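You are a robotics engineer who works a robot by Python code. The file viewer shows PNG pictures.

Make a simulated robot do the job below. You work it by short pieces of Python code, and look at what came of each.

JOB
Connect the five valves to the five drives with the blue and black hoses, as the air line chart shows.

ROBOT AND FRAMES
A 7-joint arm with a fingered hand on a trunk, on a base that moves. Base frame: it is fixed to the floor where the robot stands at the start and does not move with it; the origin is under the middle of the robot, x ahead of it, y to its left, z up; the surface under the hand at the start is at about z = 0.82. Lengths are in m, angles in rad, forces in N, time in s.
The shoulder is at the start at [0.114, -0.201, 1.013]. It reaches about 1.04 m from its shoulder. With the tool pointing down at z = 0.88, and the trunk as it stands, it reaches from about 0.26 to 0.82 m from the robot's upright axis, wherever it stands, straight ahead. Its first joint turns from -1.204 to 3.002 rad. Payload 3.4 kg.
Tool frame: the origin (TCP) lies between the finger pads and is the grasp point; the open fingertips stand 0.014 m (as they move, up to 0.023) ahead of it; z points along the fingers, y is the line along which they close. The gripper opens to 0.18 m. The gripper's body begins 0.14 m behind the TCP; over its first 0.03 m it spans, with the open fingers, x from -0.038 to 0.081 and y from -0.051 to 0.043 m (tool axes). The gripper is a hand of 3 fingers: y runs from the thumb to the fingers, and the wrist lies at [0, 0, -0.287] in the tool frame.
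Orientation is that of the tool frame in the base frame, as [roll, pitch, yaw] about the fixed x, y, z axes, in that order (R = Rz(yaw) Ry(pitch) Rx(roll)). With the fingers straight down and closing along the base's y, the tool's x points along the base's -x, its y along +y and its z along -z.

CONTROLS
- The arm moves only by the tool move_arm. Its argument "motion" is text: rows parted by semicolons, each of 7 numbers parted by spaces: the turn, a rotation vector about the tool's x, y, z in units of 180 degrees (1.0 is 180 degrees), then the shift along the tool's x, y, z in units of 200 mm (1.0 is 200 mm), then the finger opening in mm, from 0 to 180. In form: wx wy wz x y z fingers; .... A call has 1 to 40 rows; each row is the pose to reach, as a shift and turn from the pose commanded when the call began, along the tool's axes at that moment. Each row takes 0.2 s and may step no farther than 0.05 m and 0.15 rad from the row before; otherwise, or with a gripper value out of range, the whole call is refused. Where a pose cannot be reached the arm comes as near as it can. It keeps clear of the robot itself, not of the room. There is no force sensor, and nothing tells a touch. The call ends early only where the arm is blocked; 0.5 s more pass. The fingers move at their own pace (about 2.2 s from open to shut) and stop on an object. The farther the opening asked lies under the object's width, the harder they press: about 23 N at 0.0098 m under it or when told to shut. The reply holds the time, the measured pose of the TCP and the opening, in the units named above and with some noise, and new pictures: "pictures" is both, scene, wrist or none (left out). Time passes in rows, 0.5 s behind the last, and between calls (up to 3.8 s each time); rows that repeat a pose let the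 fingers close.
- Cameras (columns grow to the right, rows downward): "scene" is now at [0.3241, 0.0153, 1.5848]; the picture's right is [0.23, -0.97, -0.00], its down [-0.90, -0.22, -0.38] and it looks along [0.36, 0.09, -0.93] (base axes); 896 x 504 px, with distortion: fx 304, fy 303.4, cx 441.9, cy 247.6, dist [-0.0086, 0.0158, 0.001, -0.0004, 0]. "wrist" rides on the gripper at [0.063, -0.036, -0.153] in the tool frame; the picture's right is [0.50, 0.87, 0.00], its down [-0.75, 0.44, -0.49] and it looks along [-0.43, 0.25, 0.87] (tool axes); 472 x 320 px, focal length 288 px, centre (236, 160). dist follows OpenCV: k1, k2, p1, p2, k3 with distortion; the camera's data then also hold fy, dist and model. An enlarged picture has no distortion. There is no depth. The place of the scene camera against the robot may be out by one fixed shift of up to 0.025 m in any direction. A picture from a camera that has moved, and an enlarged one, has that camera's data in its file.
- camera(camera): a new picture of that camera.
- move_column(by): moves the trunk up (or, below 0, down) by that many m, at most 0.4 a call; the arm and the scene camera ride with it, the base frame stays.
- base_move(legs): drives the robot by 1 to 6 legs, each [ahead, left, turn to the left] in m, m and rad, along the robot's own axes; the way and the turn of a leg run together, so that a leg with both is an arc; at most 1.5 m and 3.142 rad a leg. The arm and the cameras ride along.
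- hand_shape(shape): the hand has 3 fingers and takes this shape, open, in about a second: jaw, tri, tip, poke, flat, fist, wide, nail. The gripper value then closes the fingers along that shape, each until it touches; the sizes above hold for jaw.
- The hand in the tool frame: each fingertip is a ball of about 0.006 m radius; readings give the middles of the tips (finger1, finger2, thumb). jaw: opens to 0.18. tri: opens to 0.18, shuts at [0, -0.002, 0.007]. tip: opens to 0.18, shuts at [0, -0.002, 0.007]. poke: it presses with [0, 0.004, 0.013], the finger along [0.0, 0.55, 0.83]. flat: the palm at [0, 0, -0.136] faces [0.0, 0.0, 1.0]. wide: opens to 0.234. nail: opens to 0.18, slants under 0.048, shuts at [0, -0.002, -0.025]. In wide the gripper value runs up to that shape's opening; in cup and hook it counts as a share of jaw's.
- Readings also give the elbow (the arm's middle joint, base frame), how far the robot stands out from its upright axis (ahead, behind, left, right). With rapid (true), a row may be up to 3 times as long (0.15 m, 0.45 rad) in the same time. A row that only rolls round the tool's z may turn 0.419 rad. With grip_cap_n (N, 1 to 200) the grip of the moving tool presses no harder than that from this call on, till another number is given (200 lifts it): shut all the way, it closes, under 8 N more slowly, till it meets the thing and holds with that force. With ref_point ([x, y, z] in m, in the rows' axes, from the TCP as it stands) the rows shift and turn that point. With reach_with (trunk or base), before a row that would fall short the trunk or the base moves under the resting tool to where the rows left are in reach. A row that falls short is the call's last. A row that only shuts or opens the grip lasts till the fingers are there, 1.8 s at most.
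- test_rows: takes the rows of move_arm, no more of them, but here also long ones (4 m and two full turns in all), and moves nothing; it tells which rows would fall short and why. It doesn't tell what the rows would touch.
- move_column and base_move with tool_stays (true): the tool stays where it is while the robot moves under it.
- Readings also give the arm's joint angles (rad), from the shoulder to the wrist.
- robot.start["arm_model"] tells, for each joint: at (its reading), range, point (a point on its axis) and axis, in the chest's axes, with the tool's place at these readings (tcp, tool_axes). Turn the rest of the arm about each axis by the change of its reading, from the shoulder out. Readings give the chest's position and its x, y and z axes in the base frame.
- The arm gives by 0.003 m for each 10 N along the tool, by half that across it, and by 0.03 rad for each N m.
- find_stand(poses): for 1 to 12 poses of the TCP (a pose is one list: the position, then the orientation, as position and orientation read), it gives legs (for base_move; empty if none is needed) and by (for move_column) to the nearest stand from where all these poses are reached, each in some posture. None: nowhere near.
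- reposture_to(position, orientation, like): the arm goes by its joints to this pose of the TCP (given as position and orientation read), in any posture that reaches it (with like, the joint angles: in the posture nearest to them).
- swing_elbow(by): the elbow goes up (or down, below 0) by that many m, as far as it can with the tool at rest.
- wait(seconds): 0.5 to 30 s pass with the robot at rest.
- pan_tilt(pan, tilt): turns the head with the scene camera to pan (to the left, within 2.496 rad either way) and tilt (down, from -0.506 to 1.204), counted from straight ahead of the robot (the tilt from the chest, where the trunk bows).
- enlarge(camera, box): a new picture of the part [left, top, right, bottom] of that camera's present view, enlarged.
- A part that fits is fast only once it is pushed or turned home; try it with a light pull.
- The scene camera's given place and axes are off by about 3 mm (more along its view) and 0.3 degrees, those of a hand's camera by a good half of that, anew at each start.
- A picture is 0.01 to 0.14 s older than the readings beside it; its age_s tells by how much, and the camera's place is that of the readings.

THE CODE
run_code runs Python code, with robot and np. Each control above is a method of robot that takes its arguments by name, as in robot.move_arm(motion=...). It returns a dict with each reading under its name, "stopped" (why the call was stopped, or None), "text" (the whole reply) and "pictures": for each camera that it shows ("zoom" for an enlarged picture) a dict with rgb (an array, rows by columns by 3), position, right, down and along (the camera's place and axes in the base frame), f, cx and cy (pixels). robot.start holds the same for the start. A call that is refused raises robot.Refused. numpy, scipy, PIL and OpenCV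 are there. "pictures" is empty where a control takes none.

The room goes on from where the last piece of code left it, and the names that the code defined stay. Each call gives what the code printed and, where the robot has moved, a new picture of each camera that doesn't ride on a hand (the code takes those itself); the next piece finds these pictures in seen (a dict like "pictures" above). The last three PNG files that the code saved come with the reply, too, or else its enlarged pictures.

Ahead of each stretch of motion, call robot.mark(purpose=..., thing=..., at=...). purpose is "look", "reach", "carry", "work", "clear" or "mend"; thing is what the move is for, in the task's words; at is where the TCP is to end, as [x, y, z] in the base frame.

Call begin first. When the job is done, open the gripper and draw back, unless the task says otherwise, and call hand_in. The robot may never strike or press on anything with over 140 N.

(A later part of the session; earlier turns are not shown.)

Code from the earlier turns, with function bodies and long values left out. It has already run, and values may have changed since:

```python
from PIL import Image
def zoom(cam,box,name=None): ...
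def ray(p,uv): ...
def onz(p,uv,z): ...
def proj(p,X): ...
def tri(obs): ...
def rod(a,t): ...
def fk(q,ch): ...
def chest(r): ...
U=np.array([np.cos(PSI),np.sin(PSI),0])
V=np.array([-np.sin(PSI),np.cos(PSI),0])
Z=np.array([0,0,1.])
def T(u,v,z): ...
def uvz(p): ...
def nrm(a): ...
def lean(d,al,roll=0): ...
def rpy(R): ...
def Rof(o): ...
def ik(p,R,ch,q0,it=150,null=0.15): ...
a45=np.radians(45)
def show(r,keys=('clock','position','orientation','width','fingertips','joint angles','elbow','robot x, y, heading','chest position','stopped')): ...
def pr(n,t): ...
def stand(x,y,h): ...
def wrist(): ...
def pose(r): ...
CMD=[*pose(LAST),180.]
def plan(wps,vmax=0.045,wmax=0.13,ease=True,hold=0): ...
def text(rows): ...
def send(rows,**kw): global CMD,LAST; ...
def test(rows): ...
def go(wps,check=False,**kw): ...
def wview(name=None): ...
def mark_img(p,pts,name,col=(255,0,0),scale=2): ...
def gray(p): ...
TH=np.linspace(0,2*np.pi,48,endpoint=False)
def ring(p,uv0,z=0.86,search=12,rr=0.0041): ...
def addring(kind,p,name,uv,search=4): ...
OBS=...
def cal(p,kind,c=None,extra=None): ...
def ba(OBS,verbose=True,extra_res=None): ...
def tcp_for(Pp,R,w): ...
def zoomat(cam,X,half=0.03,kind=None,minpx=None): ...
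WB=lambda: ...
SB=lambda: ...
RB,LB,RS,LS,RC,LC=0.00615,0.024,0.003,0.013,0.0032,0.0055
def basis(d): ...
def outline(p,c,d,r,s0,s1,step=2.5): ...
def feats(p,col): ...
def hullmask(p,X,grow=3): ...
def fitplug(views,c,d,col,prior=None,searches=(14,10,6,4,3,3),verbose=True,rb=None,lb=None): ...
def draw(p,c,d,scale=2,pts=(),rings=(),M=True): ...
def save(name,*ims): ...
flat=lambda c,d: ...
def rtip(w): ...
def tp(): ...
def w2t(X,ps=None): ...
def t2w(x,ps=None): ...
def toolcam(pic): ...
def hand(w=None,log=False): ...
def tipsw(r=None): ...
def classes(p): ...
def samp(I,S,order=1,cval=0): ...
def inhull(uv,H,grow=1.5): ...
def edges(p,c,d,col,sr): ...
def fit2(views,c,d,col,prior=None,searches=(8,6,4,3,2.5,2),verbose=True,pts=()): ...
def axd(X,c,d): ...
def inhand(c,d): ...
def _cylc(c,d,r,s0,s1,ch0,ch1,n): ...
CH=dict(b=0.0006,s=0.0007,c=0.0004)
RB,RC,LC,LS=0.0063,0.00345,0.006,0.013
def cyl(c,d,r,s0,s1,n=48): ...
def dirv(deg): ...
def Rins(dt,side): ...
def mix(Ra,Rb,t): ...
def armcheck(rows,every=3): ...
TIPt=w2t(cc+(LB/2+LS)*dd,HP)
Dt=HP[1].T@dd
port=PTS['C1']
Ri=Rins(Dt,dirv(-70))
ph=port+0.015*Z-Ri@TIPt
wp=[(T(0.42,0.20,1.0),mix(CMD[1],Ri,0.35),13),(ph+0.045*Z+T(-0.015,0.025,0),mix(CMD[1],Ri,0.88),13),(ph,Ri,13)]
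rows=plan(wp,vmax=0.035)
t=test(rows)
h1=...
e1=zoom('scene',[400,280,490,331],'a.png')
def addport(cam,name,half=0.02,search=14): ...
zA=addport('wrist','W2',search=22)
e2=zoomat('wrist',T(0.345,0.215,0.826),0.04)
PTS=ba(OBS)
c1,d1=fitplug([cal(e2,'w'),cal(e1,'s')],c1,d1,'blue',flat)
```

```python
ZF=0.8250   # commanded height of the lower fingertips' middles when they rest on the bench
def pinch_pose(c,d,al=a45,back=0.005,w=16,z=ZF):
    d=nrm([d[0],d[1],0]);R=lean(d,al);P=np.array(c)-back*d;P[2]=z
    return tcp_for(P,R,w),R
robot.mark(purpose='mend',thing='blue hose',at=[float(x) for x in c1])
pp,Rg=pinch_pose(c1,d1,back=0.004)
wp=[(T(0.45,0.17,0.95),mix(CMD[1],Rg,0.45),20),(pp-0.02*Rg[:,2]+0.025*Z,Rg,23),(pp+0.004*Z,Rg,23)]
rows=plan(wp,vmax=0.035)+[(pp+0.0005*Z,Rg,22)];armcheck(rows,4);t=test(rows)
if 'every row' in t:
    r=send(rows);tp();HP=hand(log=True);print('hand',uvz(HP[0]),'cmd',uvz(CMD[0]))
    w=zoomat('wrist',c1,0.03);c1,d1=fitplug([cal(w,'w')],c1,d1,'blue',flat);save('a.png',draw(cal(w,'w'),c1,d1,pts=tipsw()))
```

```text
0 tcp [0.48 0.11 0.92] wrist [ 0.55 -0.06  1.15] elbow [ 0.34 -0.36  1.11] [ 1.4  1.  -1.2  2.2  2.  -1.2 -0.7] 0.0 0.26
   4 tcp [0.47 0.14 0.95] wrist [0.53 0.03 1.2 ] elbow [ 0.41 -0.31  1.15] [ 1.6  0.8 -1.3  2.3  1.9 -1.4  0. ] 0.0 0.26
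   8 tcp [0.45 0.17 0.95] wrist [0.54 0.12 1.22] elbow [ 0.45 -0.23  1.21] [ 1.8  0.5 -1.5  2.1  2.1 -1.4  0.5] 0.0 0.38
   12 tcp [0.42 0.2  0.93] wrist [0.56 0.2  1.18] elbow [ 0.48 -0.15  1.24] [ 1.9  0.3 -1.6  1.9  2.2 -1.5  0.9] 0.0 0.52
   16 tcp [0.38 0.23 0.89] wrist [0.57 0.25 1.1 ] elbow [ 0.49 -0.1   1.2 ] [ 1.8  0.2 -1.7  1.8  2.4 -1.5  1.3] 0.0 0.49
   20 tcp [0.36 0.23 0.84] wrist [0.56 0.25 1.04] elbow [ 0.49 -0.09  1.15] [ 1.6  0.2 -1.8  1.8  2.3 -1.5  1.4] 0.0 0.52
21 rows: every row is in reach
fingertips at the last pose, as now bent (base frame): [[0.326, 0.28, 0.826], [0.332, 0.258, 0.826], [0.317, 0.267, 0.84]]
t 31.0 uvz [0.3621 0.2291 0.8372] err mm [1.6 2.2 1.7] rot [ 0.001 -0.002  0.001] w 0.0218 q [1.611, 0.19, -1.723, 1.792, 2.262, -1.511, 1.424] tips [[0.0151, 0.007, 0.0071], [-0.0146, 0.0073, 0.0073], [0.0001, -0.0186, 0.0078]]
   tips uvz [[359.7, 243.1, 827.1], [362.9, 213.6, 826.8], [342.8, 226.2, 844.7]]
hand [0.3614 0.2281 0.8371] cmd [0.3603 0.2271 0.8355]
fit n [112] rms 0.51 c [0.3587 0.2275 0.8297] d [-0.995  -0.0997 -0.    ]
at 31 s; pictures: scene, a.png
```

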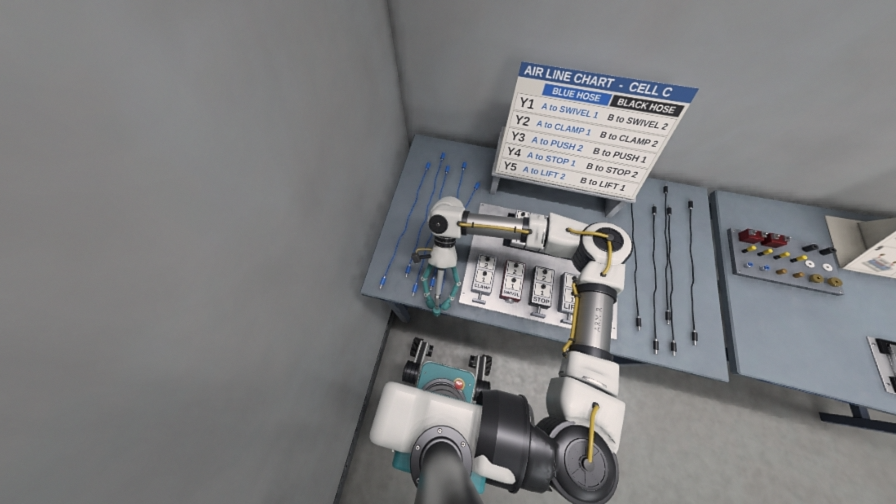

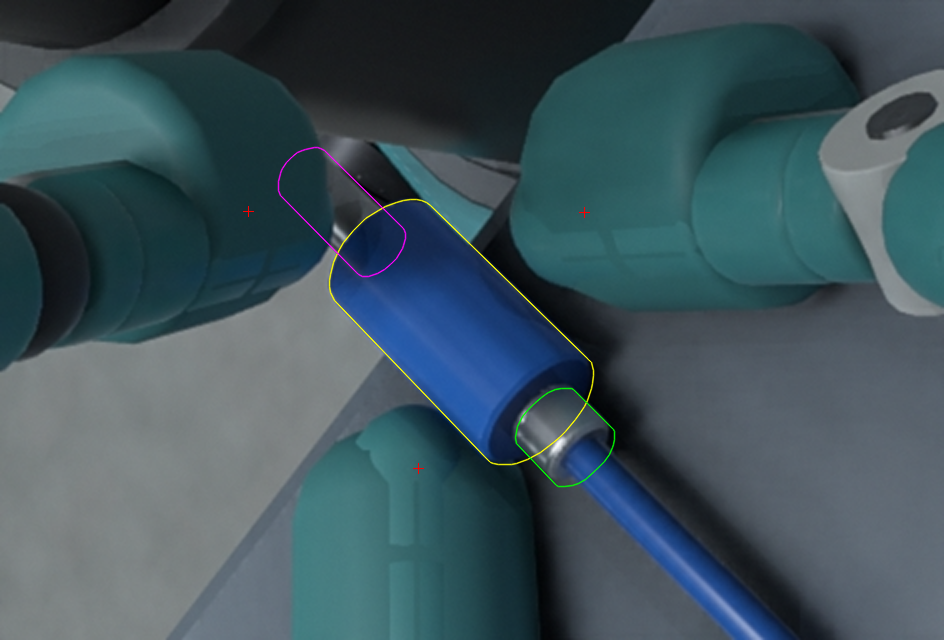

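```python
p0=pp-0.001*V;R=Rg;out=-0.064*U
rows=[(p0,R,13),(p0,R,13)]+[(p0+out*t+0.003*Z,R,13) for t in (0.1,0.35,0.65,0.9,1.0)]+[(p0+out,R,13),(p0+out-0.003*Z,R,28)]
r=send(rows);tp();HP=hand(log=True);print('hand',uvz(HP[0]),'cmd',uvz(CMD[0]))
W=wview();w=zoomat('wrist',tipsw().mean(0),0.045);sc=zoomat('scene',tipsw().mean(0),0.05)
save('a.png',draw(cal(w,'w'),None,None,pts=tipsw()));Image.fromarray(sc['rgb']).save('b.png')
```

```text
t 33.3 uvz [0.2955 0.2276 0.8344] err mm [-1.   1.4  2.4] rot [ 0.003 -0.001  0.001] w 0.027 q [1.609, 0.206, -1.747, 1.988, 2.236, -1.379, 1.552] tips [[0.0179, 0.0109, 0.0076], [-0.0176, 0.0094, 0.0073], [-0.0005, -0.0194, 0.008]]
   tips uvz [[297.1, 245.8, 819.5], [299.9, 210.4, 820.6], [277.4, 225.1, 840.6]]
hand [0.2966 0.2277 0.8325] cmd [0.2963 0.2261 0.832 ]
at 34 s; pictures: scene, a.png, b.png
```

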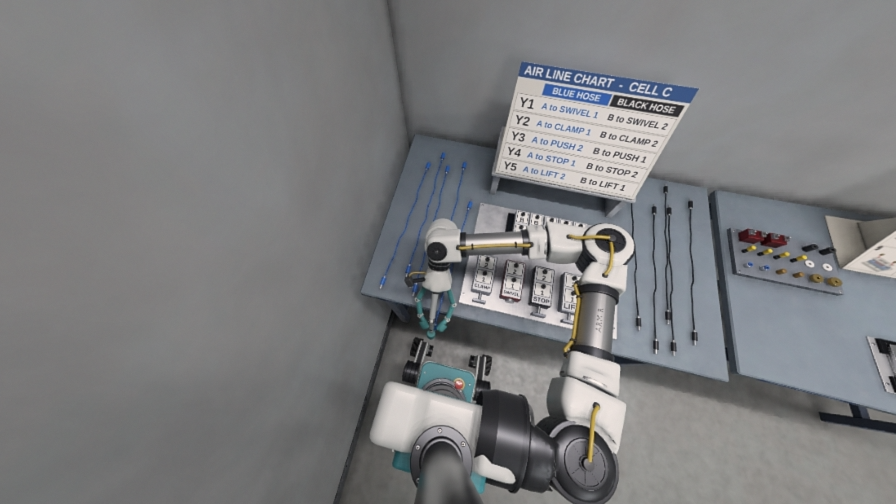

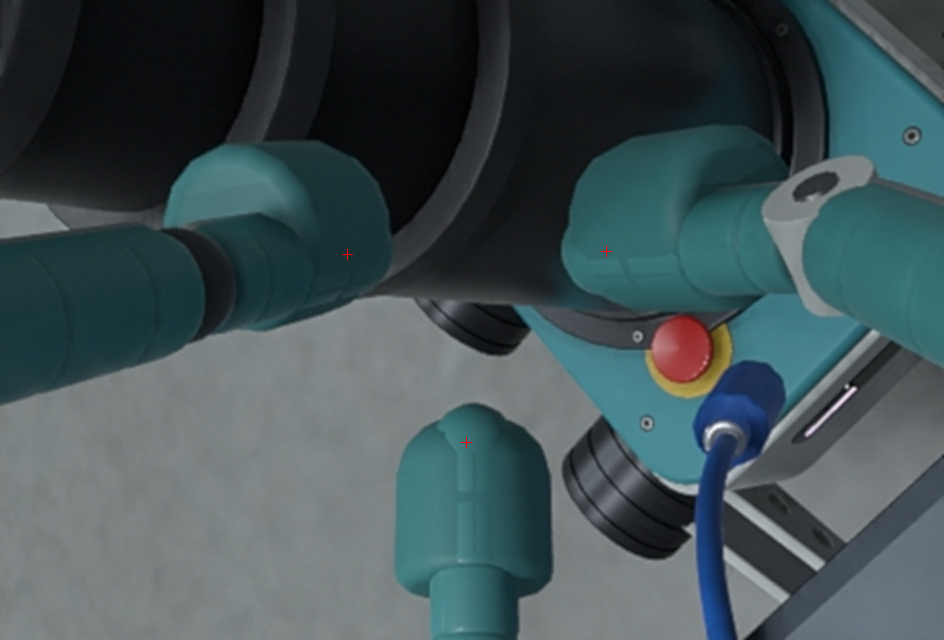

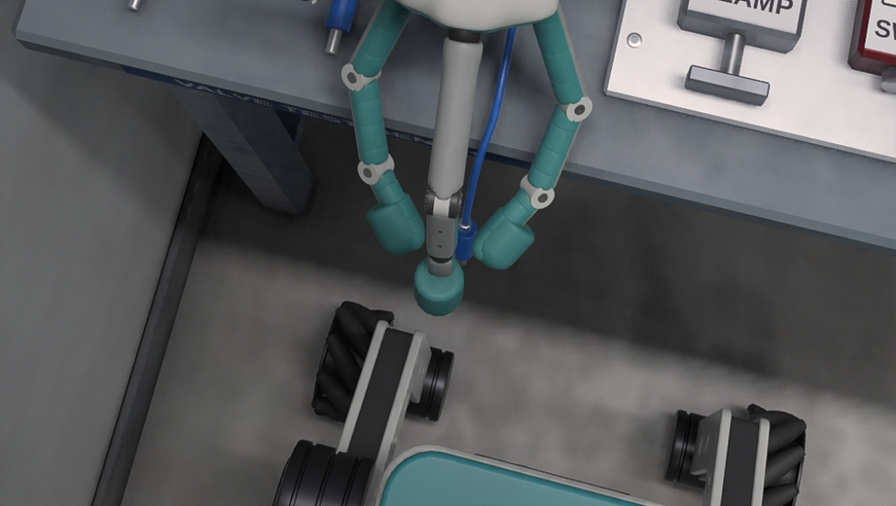

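```python
wv=cal(w,'w');sv=cal(sc,'s')
col_,e=tri([(wv,(724/2,437/2)),(sv,(467,225))]);print(uvz(col_),e)
cg,e=tri([(wv,(742/2,408/2)),(sv,(465,243))]);print(uvz(cg),e)
dg=nrm(cg-col_);print(uvz(dg))
w2=zoomat('wrist',cg,0.02);s2=zoomat('scene',cg,0.02,minpx=25);wv2=cal(w2,'w');sv2=cal(s2,'s');sv2['sig']=2
RB,LB=0.00645,0.0245
cc,dd=fit2([wv2,sv2],col_+0.018*dg,dg,'blue',searches=(12,10,8,6,4,3,2.5,2))
save('a.png',draw(wv2,cc,dd),draw(sv2,cc,dd,scale=1))
print('droop',np.degrees(np.arcsin(-dd[2])))
```

```text
[0.3136 0.2241 0.7746] [0.0005960544654066641, 0.0005960544654065935]
[0.3067 0.2238 0.7569] [0.0007516680252546954, 0.0007516680252546402]
[-0.3603 -0.0201 -0.9326]
fit {'body': 45, 'collar': 21, 'stem': 4} score 60.6 c [0.3081 0.2226 0.7577] d [-0.357  -0.0465 -0.9329]
droop 68.896185880821
at 34 s; pictures: a.png
```

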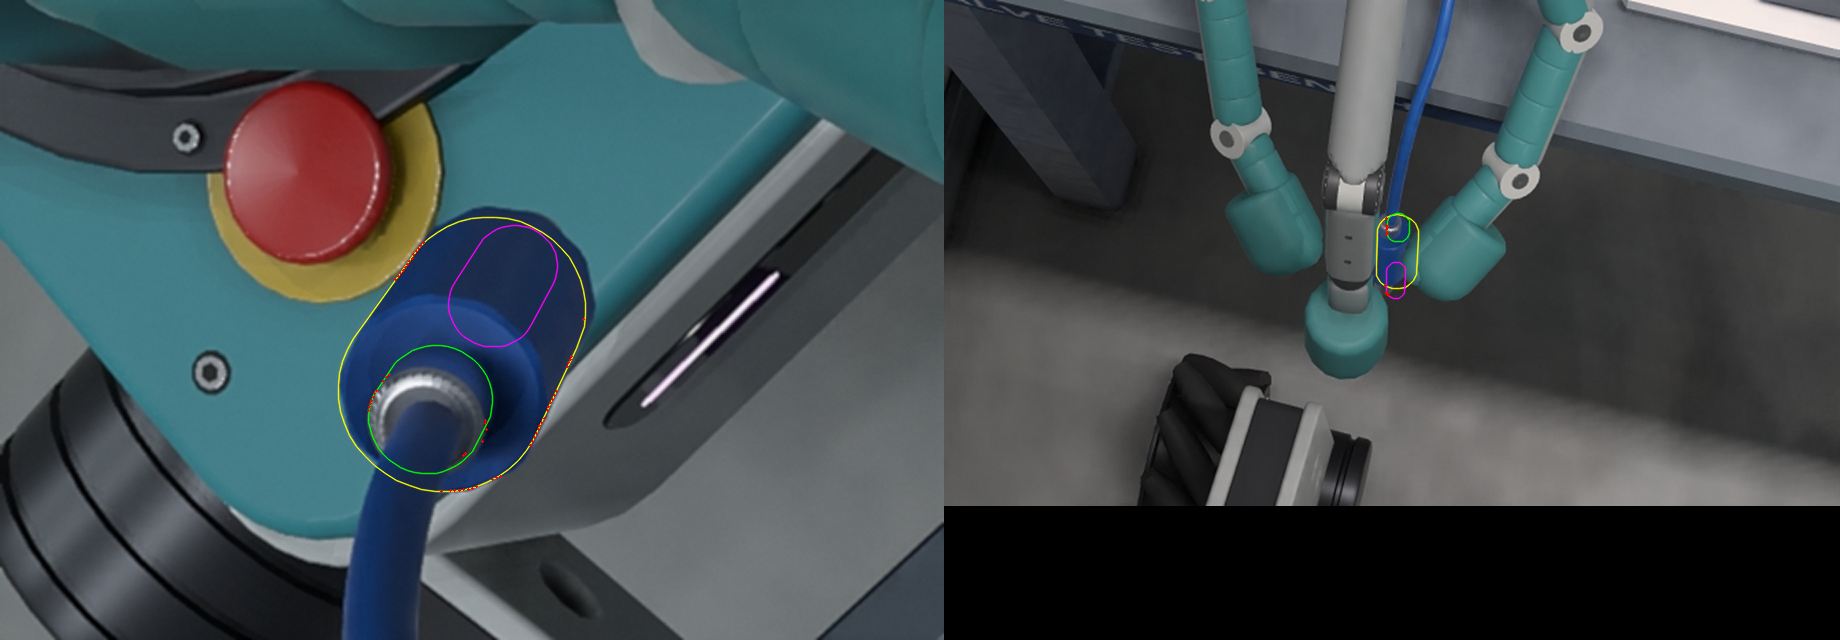

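```python
pg=(cg+cc)/2
robot.mark(purpose='reach',thing='blue hose',at=[float(x) for x in pg])
r=robot.base_move(legs=[[-0.05,-0.015,0]],tool_stays=True);LAST=r;show(r)
HP=hand(log=True);print('hand',uvz(HP[0]),'cmd',uvz(CMD[0]),rpy(HP[1]),rpy(CMD[1]))
w2=zoomat('wrist',cg,0.02);s2=zoomat('scene',cg,0.02,minpx=25);wv2=cal(w2,'w');sv2=cal(s2,'s')
save('a.png',draw(wv2,cc,dd,M=False),draw(sv2,cc,dd,scale=1,M=False))
Rv=lean(-U,0);tgt=pg-0.003*dg-0.002*U-Rv@np.array([0,0,0.007])
rows=plan([(tgt+T(-0.006,0,0.05),mix(CMD[1],Rv,0.85),36),(tgt,Rv,34)],vmax=0.025);armcheck(rows);test(rows)
```

```text
{'clock': 36.3, 'position': [0.2659, 0.2608, 0.8347], 'orientation': [-2.358, -0.003, 1.794], 'width': 0.0265, 'fingertips': [[0.0179, 0.0109, 0.0076], [-0.0185, 0.0101, 0.0079], [-0.0005, -0.0194, 0.008]], 'joint angles': [1.597, 0.162, -1.719, 1.808, 2.251, -1.484, 1.459], 'elbow': [0.4522, -0.0435, 1.1398], 'robot x, y, heading': [-0.0009, 0.1314, 0.119], 'chest position': [0.0291, 0.1335, 1.1701], 'stopped': None}
hand [0.2965 0.2272 0.8328] cmd [0.2963 0.2261 0.832 ] [-2.3571 -0.0045  1.7947] [-2.3562  0.      1.7925]
   0 tcp [0.3  0.23 0.83] wrist [0.48 0.24 1.05] elbow [ 0.44 -0.11  1.15] [ 1.6  0.2 -1.7  1.9  2.2 -1.4  1.5] 0.0 0.56
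   3 tcp [0.3  0.22 0.83] wrist [0.4  0.23 1.1 ] elbow [ 0.44 -0.12  1.2 ] [ 1.8  0.2 -1.8  2.2  1.9 -1.2  1.8] 0.0 0.33
   6 tcp [0.3  0.22 0.79] wrist [0.32 0.22 1.08] elbow [ 0.44 -0.1   1.21] [ 1.8  0.1 -1.9  2.4  1.4 -1.2  2.2] 0.0 0.14
   8 tcp [0.31 0.22 0.77] wrist [0.31 0.22 1.05] elbow [ 0.45 -0.1   1.17] [ 1.7  0.1 -2.   2.4  1.3 -1.3  2.3] 0.0 0.14
9 rows: every row is in reach
fingertips at the last pose, as now bent (base frame): [[0.285, 0.279, 0.761], [0.289, 0.243, 0.761], [0.257, 0.257, 0.76]]
at 36 s; pictures: scene, a.png
```

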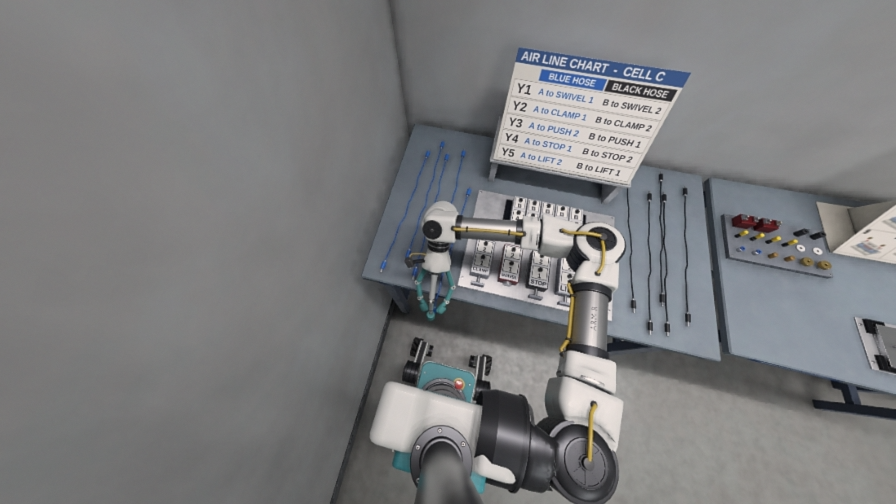

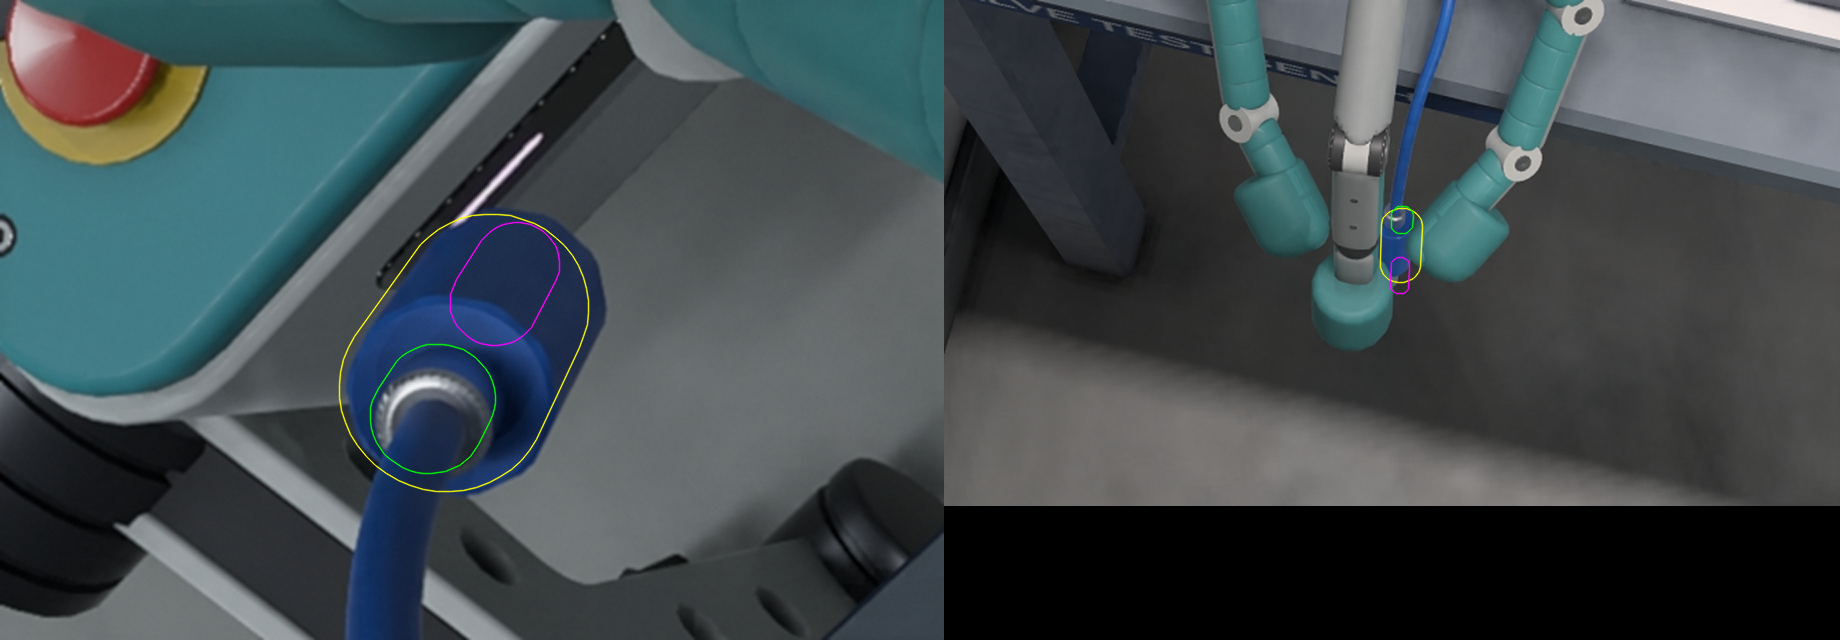

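```python
r=send(rows);tp();HP=hand(log=True);TW=tipsw();print('hand',uvz(HP[0]),'cmd',uvz(CMD[0]))
w2=zoomat('wrist',cg,0.03);s2=zoomat('scene',cg,0.03,minpx=25);wv2=cal(w2,'w');sv2=cal(s2,'s')
c3,d3=fit2([wv2],cc,dd,'blue',searches=(14,10,8,6,4,3,2.5,2));inhand(c3,d3)
save('a.png',draw(wv2,c3,d3,pts=TW),draw(sv2,c3,d3,scale=1,M=False))
```

```text
t 38.7 uvz [0.3058 0.2248 0.7686] err mm [-0.9  1.5  1.5] rot [0.005 0.    0.   ] w 0.0352 q [1.796, 0.099, -2.04, 2.382, 1.314, -1.166, 2.304] tips [[0.0205, 0.0116, 0.0087], [-0.0209, 0.0123, 0.0078], [0.0007, -0.0246, 0.0078]]
   tips uvz [[316.5, 244.5, 759.9], [317.3, 203.1, 760.6], [280.4, 224.6, 760.7]]
hand [0.305  0.2239 0.7685] cmd [0.3065 0.2232 0.7671]
fit {'body': 134, 'collar': 12, 'stem': 22} score 147.5 c [0.3103 0.2211 0.7565] d [-0.3713 -0.0038 -0.9285]
  tool c [-2.9  5.4 12. ] d [-0.0085 -0.3712  0.9285] theta 21.8 tip [-3.1 -4.  35.5] dist to fingers [23.8 18.7 29.6] axial [-5.6 -6.4  7.2]
at 39 s; pictures: scene, a.png
```

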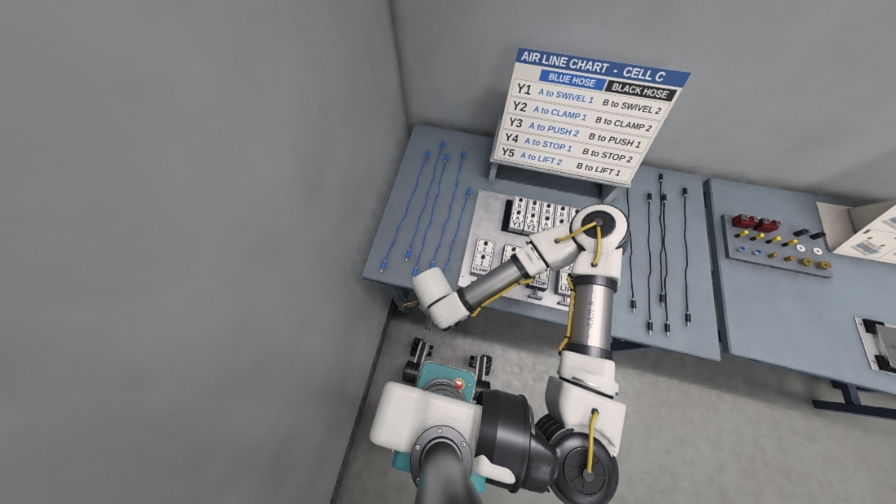

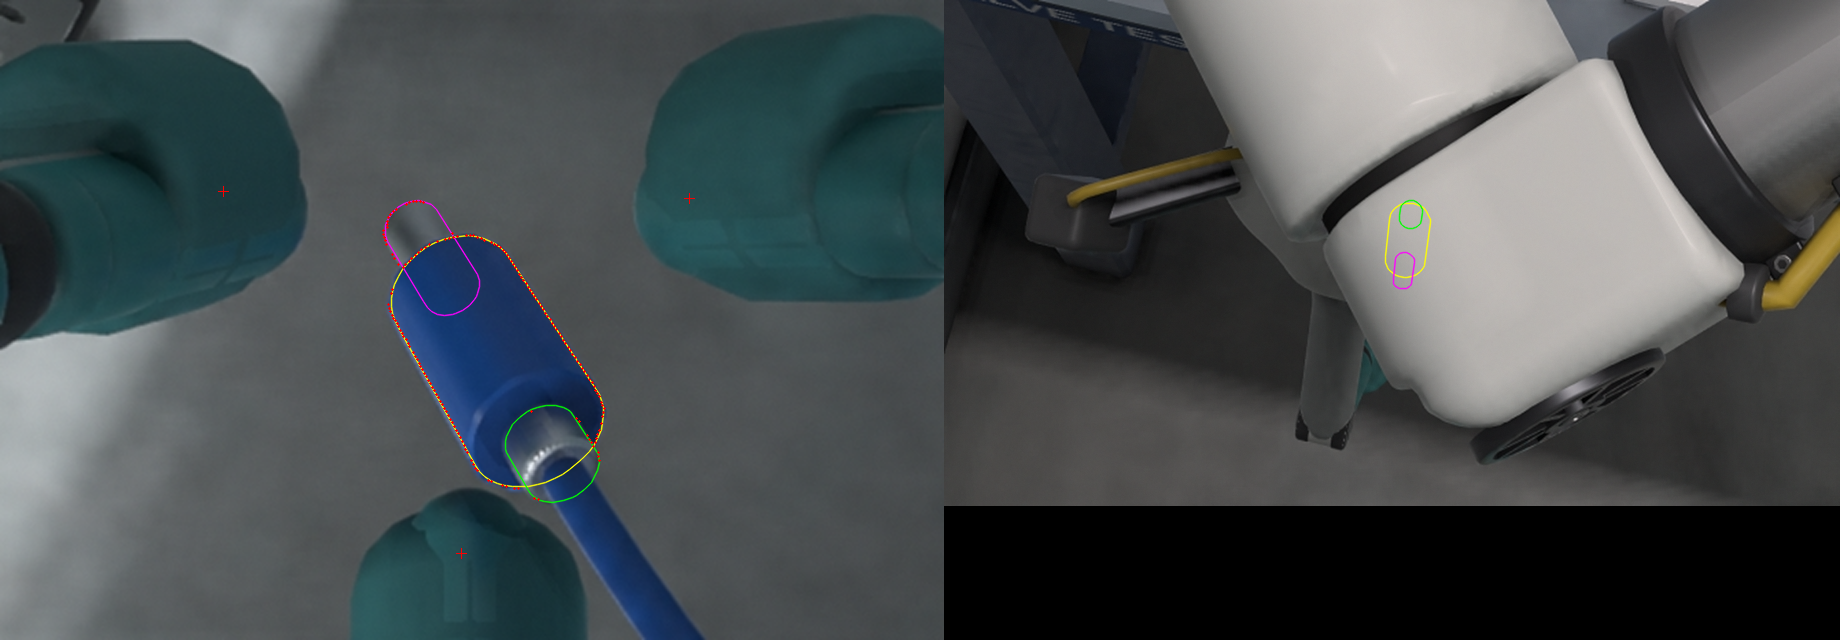

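```python
R=CMD[1];p1=CMD[0]+R@np.array([-0.003,0.007,0.002])
r=send([(CMD[0]*.3+p1*.7,R,28),(p1,R,22),(p1,R,22),(p1,R,0),(p1,R,0)]);tp()
HP=hand(log=True);TW=tipsw();print('hand',uvz(HP[0]),'cmd',uvz(CMD[0]))
HB=[177,95,295,175]
h1=zoom('wrist',HB);vh=cal(h1,'w')
c3,d3=fit2([vh],t2w([0,-.001,.010],HP),HP[1]@nrm([0,-.25,1]),'blue',searches=(14,10,8,6,4,3,2.5,2));inhand(c3,d3)
save('a.png',draw(vh,c3,d3,pts=TW),draw(vh,None,None))
```

```text
t 40.2 uvz [0.3129 0.222  0.7665] err mm [-0.8  1.7  1.4] rot [ 0.004 -0.     0.   ] w 0.0189 q [1.796, 0.115, -2.047, 2.375, 1.314, -1.161, 2.281] tips [[0.0073, 0.005, 0.0037], [-0.0062, 0.0044, 0.0036], [-0.0004, -0.0118, 0.0042]]
   tips uvz [[316.7, 227.8, 763.5], [316.1, 214.3, 763.6], [299.9, 220.1, 763.0]]
hand [0.3117 0.2205 0.7672] cmd [0.3135 0.2202 0.7651]
fit {'body': 41, 'collar': 39, 'stem': 4} score 72.8 c [0.3113 0.2197 0.7623] d [-0.1992  0.0623 -0.978 ]
  tool c [-0.8 -0.4  4.9] d [ 0.0589 -0.1993  0.9782] theta 12.0 tip [ 0.7 -5.4 29.6] dist to fingers [ 9.6  6.9 11.3] axial [-1.8 -2.6  1.6]
at 40 s; pictures: scene, a.png
```

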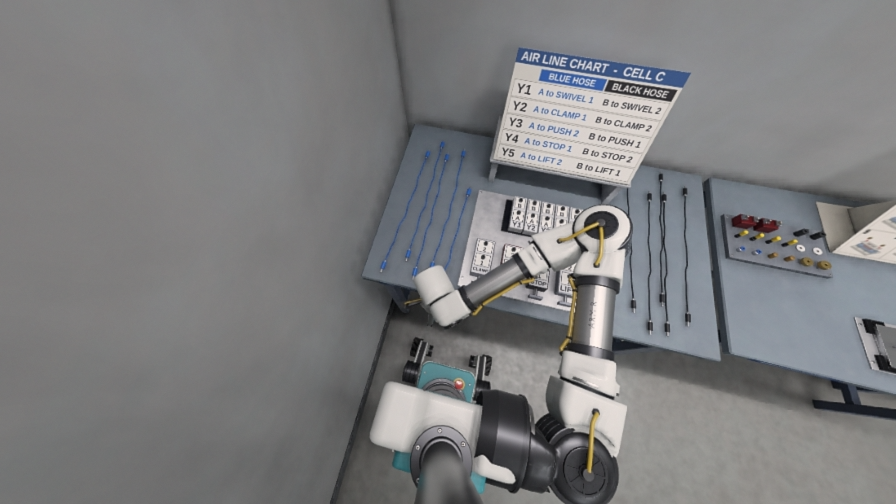

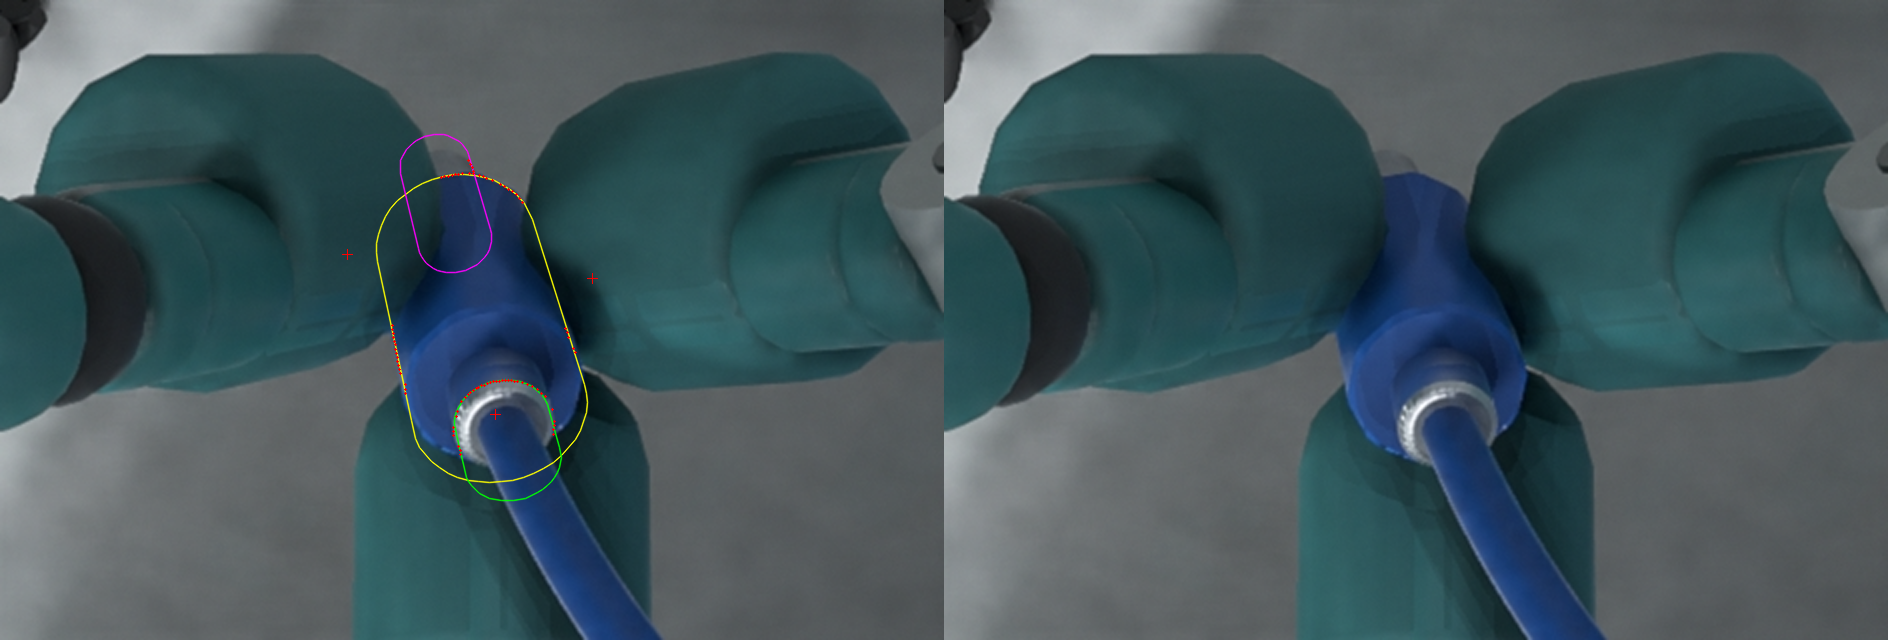

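```python
_edges=edges
def circ_edges(p,c,d,r,s_,sr,part,occl=None,polar=0,minval=0.025):
    im,teal,blue,lg=classes(p);a,b=basis(d);n=int(max(16,2*np.pi*r*p['f']/np.linalg.norm(c-p['position'])/2));th=np.linspace(0,2*np.pi,n,endpoint=False)
    P3=c+s_*d+r*(np.outer(np.cos(th),a)+np.outer(np.sin(th),b));uv=proj(p,P3);t=np.roll(uv,-1,0)-np.roll(uv,1,0);N=np.stack([t[:,1],-t[:,0]],1);N/=np.linalg.norm(N,axis=1)[:,None]
    N*=np.sign(((uv-uv.mean(0))*N).sum(1))[:,None];ok=np.ones(n,bool)
    for H in occl or []: ok&=~inhull(uv,H)
    P3,N,uv=P3[ok],N[ok],uv[ok];ts=np.arange(-sr-3,sr+3.01,0.5);tm=ts[1:-1];out=[]
    if not len(uv): return out
    S=uv[:,None,:]+ts[None,:,None]*N[:,None,:];L=np.stack([samp(lg[...,i],S,cval=np.nan) for i in range(3)],-1);tl=samp(teal,S,0,1);D=np.nan_to_num(L[:,2:]-L[:,:-2])
    g=np.linalg.norm(D,axis=-1)/1.7
    if polar: g=np.where(D[...,:2].mean(-1)<0,g,0)
    ins=np.clip(np.arange(len(tm))+1-4,0,None);valid=(tl[:,ins]==0)&(np.abs(tm)<=sr)[None]
    gw=np.where(valid,np.minimum(g,0.25+0.1*g),0)*np.exp(-0.5*(tm/(0.8*sr))**2)
    for i,j in enumerate(gw.argmax(1)):
        if gw[i,j]<minval or j==0 or j==len(tm)-1 or g[i,j]<max(g[i,j-1],g[i,j+1])*0.93: continue
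        a_,b_,c_=g[i,j-1:j+2];o=tm[j]+np.clip(0.25*(a_-c_)/min(a_-2*b_+c_,-1e-6),-.4,.4);out.append((p,P3[i]-c,N[i],uv[i]+o*N[i],part,o))
    return out
def edges(p,c,d,col,sr):
    vw=nrm(c-p['position'])
    if vw@d<0.55: return _edges(p,c,d,col,sr)
    out=[m for m in _edges(p,c,d,col,sr) if m[4]=='stem' or (m[4]=='body' and m[1]@d>-LB/2+0.0012)]
    hc=proj(p,cyl(c,d,RC,-LB/2,-LB/2-LC,24));hh=proj(p,cyl(c,d,.0026,-LB/2-LC,-LB/2-LC-.025,12))
    out+=circ_edges(p,c,d,RB,-LB/2+CH['b'],sr,'body',[hc,hh],minval=0.02)
    out+=circ_edges(p,c,d,RC,-LB/2-LC+CH['c'],sr,'collar',[hh],polar=1)
    return out
def find_collar(p,X,d,rad=0.012):
    im=classes(p)[0];wht=np.log(im.min(-1)+20);c=proj(p,X);a,b=basis(d);u=np.outer(np.cos(TH),a)+np.outer(np.sin(TH),b)
    k=rad*p['f']/np.linalg.norm(X-p['position']);g=np.arange(-k,k,1.0);G=np.stack(np.meshgrid(g,g),-1).reshape(-1,2)+c
    f=lambda r:samp(wht,G[:,None,:]+(proj(p,X+r*u)-c)[None],cval=3.5)
    sc=np.sort(np.maximum(f(.0031),f(.0027))-f(.0042),1)[:,10:].mean(1)+np.sort(f(.0029),1)[:,10:].mean(1)-f(.0013).mean(1)
    return G[sc.argmax()]
def fit_held(v,col,ct=(0,-.001,.007),dt=(0,-.1,1),uvc=None,verbose=True,span=0.21,axprior=0.003):
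    c=t2w(ct,HP);d=HP[1]@nrm(dt);sC=-LB/2-LC
    uvc=find_collar(v,c+sC*d,d) if uvc is None else np.array(uvc)
    o,rd=ray(v,uvc);ctr=t2w([0,-.001,.004],HP);best=[]
    for ax in np.arange(-span,span+.01,0.07):
        for ay in np.arange(-span,span+.01,0.07):
            dd=HP[1]@nrm(nrm(dt)+[ax,ay,0])
            for dz in (-0.004,0.004):
                X=o+rd*((c+sC*d-o)@rd+dz);cc=X-sC*dd
                best.append((sum(np.exp(-0.5*(m[5]/2.5)**2) for m in edges(v,cc,dd,col,5) if m[4]!='collar'),cc,dd))
    best.sort(key=lambda t:-t[0]);res=[]
    pri=lambda c,d:np.cross(ctr-c,d)/axprior
    for s_,cc,dd in best[:4]:
        cc,dd=fit2([v],cc,dd,col,prior=pri,searches=(5,4,3,2.5,2,2),verbose=False);res.append((fit2.score,cc,dd))
    res.sort(key=lambda t:-t[0])
    if verbose: print('collar',uvc.round(1),[(round(s_),np.round(w2t(cc+(LB/2+LS)*dd,HP)*1e3,1).tolist()) for s_,cc,dd in res])
    cc,dd=fit2([v],res[0][1],res[0][2],col,prior=pri,searches=(2,2),verbose=verbose)
    if verbose: inhand(cc,dd)
    return cc,dd
import time;t0=time.time()
c3,d3=fit_held(vh,'blue');print(time.time()-t0)
save('a.png',draw(vh,c3,d3,pts=TW,scale=3))
```

```text
collar [253.3 212.8] [(144, [-0.2, -3.9, 28.5]), (143, [-0.2, -4.0, 28.5]), (143, [-0.3, -4.0, 28.5]), (142, [-0.3, -4.0, 28.4])]
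fit {'body': 123, 'collar': 45, 'stem': 6} score 141.9 c [0.3104 0.2211 0.7639] d [-0.1057 -0.03   -0.9939]
  tool c [ 0.6 -1.3  3.3] d [-0.0334 -0.1057  0.9938] theta 6.4 tip [-0.2 -4.  28.4] dist to fingers [ 9.2  8.9 10.4] axial [-0.5 -0.1  2. ]
2.4412810802459717
at 40 s; pictures: a.png
```

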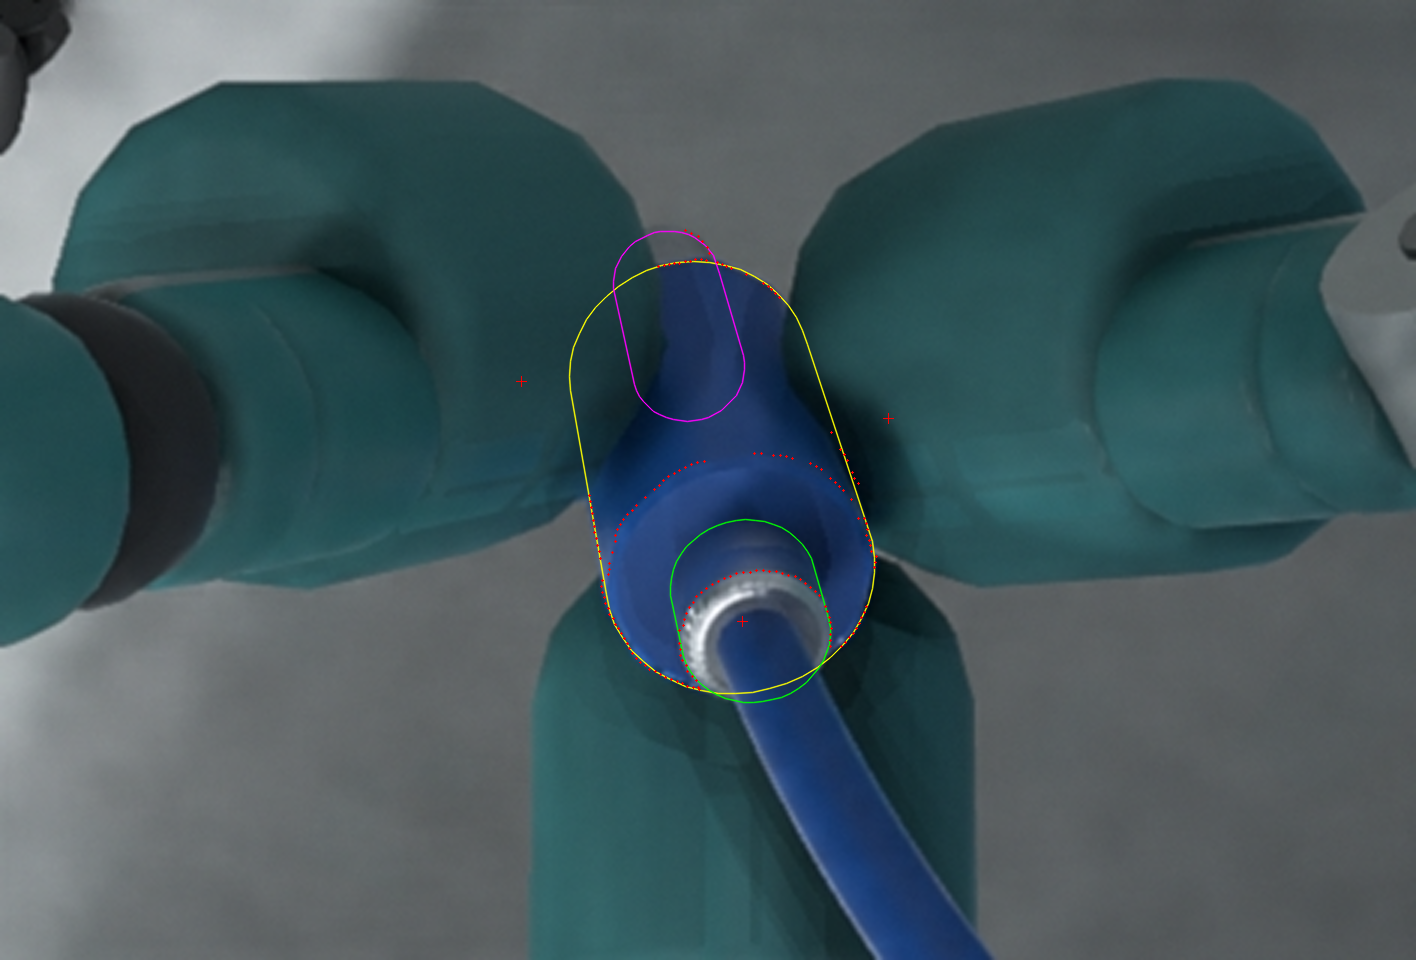

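```python
Ct,Dt=w2t(c3,HP),HP[1].T@d3
robot.mark(purpose='carry',thing='blue hose',at=[float(x) for x in PTS['Y2A']+0.02*Z])
r=robot.move_column(by=0.135);LAST=r;print(r['text'])
HP=hand(log=True);TW=tipsw();CMD=[HP[0].copy(),HP[1].copy(),0.]
print('shoulder',uvz(fk(np.array(r['joint angles']),chest(r))[2][1]),'hand',uvz(HP[0]))
h1=zoom('wrist',HB);vh=cal(h1,'w');c3,d3=fit_held(vh,'blue',Ct,Dt,span=0.07)
save('a.png',draw(vh,c3,d3,pts=TW))
def ov(name='c.png',c=(0.55,0.0,0.86),h=0.26):
    z=zoomat('scene',T(*c),h);Image.fromarray(z['rgb']).save(name);return cal(z,'s')
o=ov('b.png',(0.55,0.1,0.86),0.3)
```

```text
clock: 42.4
position: [0.2857, 0.2578, 0.9017]
orientation: [3.132, -0.008, 1.693]
width: 0.0188
shape: tip
fingertips: [[0.0074, 0.0045, 0.0039], [-0.0062, 0.0044, 0.0036], [-0.0004, -0.0119, 0.0051]]
joint angles: [1.415, 0.234, -1.824, 2.323, 1.243, -1.475, 2.124]
elbow: [0.4267, -0.0779, 1.2325]
trunk travel left (down, up): [-0.411, 0.131]
robot x, y, heading: [-0.0008, 0.1314, 0.119]
stands out: [0.481, 0.283, 0.271, 0.342]
chest position: [0.0039, 0.1303, 1.3049]
chest axes: [[0.9928, 0.119, -0.0143], [-0.119, 0.9929, 0.0021], [0.0145, -0.0004, 0.9999]]
head pan, tilt: [0.237, 1.182]
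shoulder [ 0.0348 -0.0718  1.3039] hand [0.3129 0.2218 0.9002]
collar [250.  210.4] [(143, [-0.3, -4.2, 28.6]), (142, [-0.2, -4.2, 28.5]), (142, [-0.3, -4.2, 28.6]), (137, [-0.3, -4.2, 28.7])]
fit {'body': 121, 'collar': 46, 'stem': 1} score 141.4 c [0.3112 0.2225 0.8968] d [-0.0912 -0.0284 -0.9954]
  tool c [ 0.7 -1.7  3.5] d [-0.0361 -0.0976  0.9946] theta 6.0 tip [-0.2 -4.2 28.6] dist to fingers [ 9.2  9.2 10. ] axial [-0.4 -0.2  2.7]
at 42 s; pictures: scene, a.png, b.png
```

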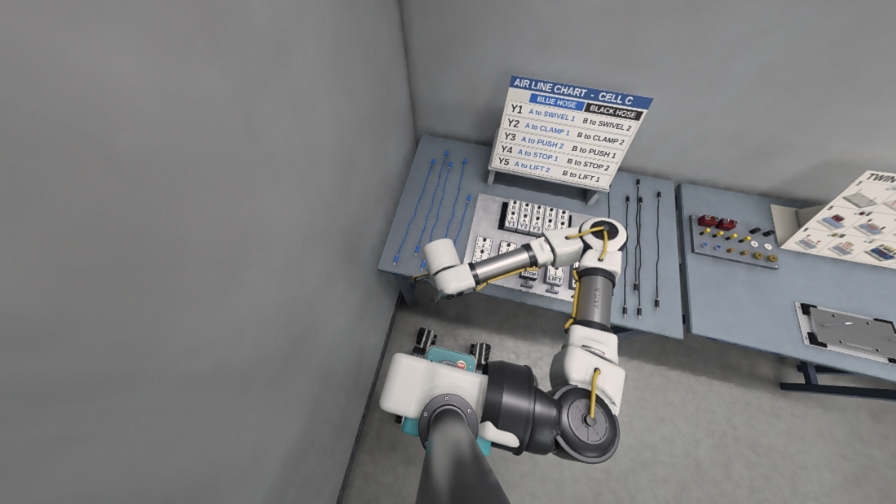

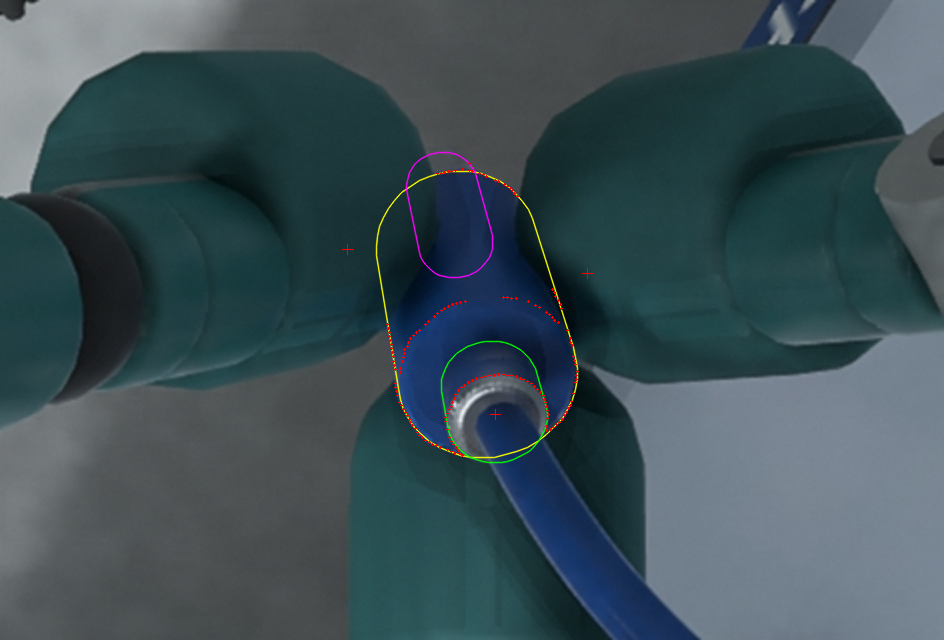

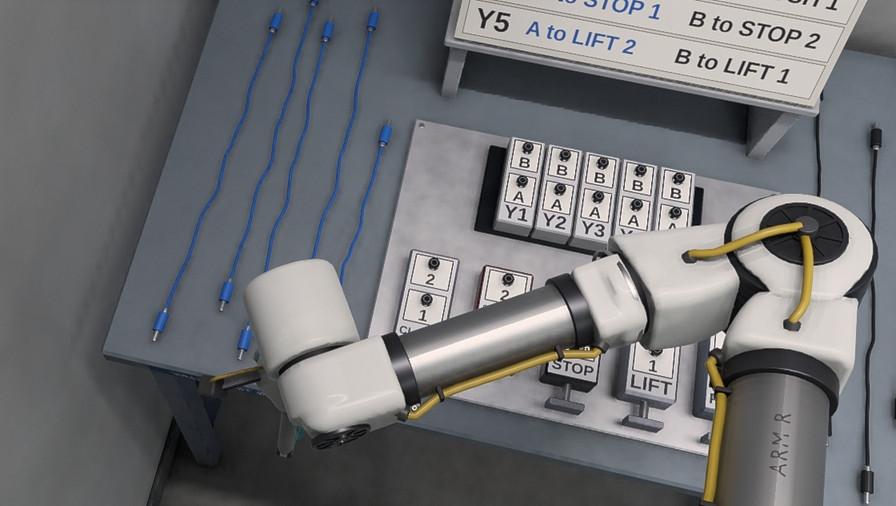

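```python
def Ryaw(deg,tilt=0,tdir=0):
    """upright hand, tool y (gap between finger1 and finger2) along table angle deg; wrist leaning by tilt toward tdir"""
    R=lean(-dirv(deg),0)
    return rod(np.cross(Z,dirv(tdir)),np.radians(tilt))@R if tilt else R
w1=(T(0.295,0.215,1.12),Ryaw(25),0);w2_=(T(0.29,0.19,1.25),Ryaw(70,5),0);w3=(T(0.36,0.02,1.21),Ryaw(150,14),0)
rows=plan([w1,w2_,w3],vmax=0.035);armcheck(rows);t=test(rows)
if 'every row' in t:
    r=send(rows);HP=hand(log=True);TW=tipsw();W=wview('a.png');o=ov('b.png',(0.42,0.05,0.86),0.3)
```

```text
0 tcp [0.31 0.22 0.92] wrist [0.31 0.22 1.21] elbow [ 0.41 -0.13  1.25] [ 1.5  0.2 -1.8  2.3  1.3 -1.5  2.1] 0.0 0.18
   3 tcp [0.3  0.22 1.02] wrist [0.3  0.22 1.31] elbow [ 0.41 -0.13  1.35] [ 1.7  0.2 -1.6  2.4  1.6 -1.5  1.9] 0.0 0.12
   6 tcp [0.29 0.21 1.12] wrist [0.3  0.21 1.41] elbow [ 0.39 -0.14  1.44] [ 1.9  0.3 -1.5  2.4  1.9 -1.5  1.6] 0.0 0.15
   9 tcp [0.29 0.21 1.21] wrist [0.31 0.2  1.49] elbow [ 0.37 -0.16  1.48] [ 2.1  0.3 -1.3  2.3  2.2 -1.5  1.2] 0.0 0.26
   12 tcp [0.29 0.19 1.25] wrist [0.31 0.19 1.54] elbow [ 0.35 -0.17  1.5 ] [ 2.1  0.3 -1.3  2.2  2.3 -1.6  0.7] 0.0 0.34
   15 tcp [0.29 0.16 1.25] wrist [0.33 0.16 1.53] elbow [ 0.35 -0.21  1.49] [ 2.1  0.4 -1.3  2.2  2.4 -1.6  0.3] 0.0 0.31
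   18 tcp [0.31 0.12 1.24] wrist [0.36 0.11 1.53] elbow [ 0.33 -0.25  1.47] [ 2.1  0.6 -1.3  2.2  2.4 -1.6 -0.2] 0.0 0.3
   21 tcp [0.34 0.07 1.23] wrist [0.4  0.06 1.51] elbow [ 0.31 -0.29  1.46] [ 2.1  0.7 -1.4  2.2  2.4 -1.7 -0.7] 0.0 0.31
   24 tcp [0.36 0.02 1.21] wrist [0.43 0.02 1.49] elbow [ 0.29 -0.32  1.45] [ 2.1  0.8 -1.6  2.2  2.3 -1.7 -1.2] 0.0 0.31
25 rows: every row is in reach
fingertips at the last pose, as now bent (base frame): [[0.349, 0.059, 1.21], [0.354, 0.071, 1.208], [0.366, 0.059, 1.205]]
t 48.0 uvz [0.361  0.0212 1.2122] err mm [0.9 1.3 2.2] rot [-0.007  0.003  0.002] w 0.0192 q [1.89, 0.756, -1.286, 2.187, 2.309, -1.841, -1.026] tips [[0.0081, 0.0031, 0.0035], [-0.0064, 0.0017, 0.0034], [-0.0002, -0.0126, 0.0052]]
at 49 s; pictures: scene, a.png, b.png
```

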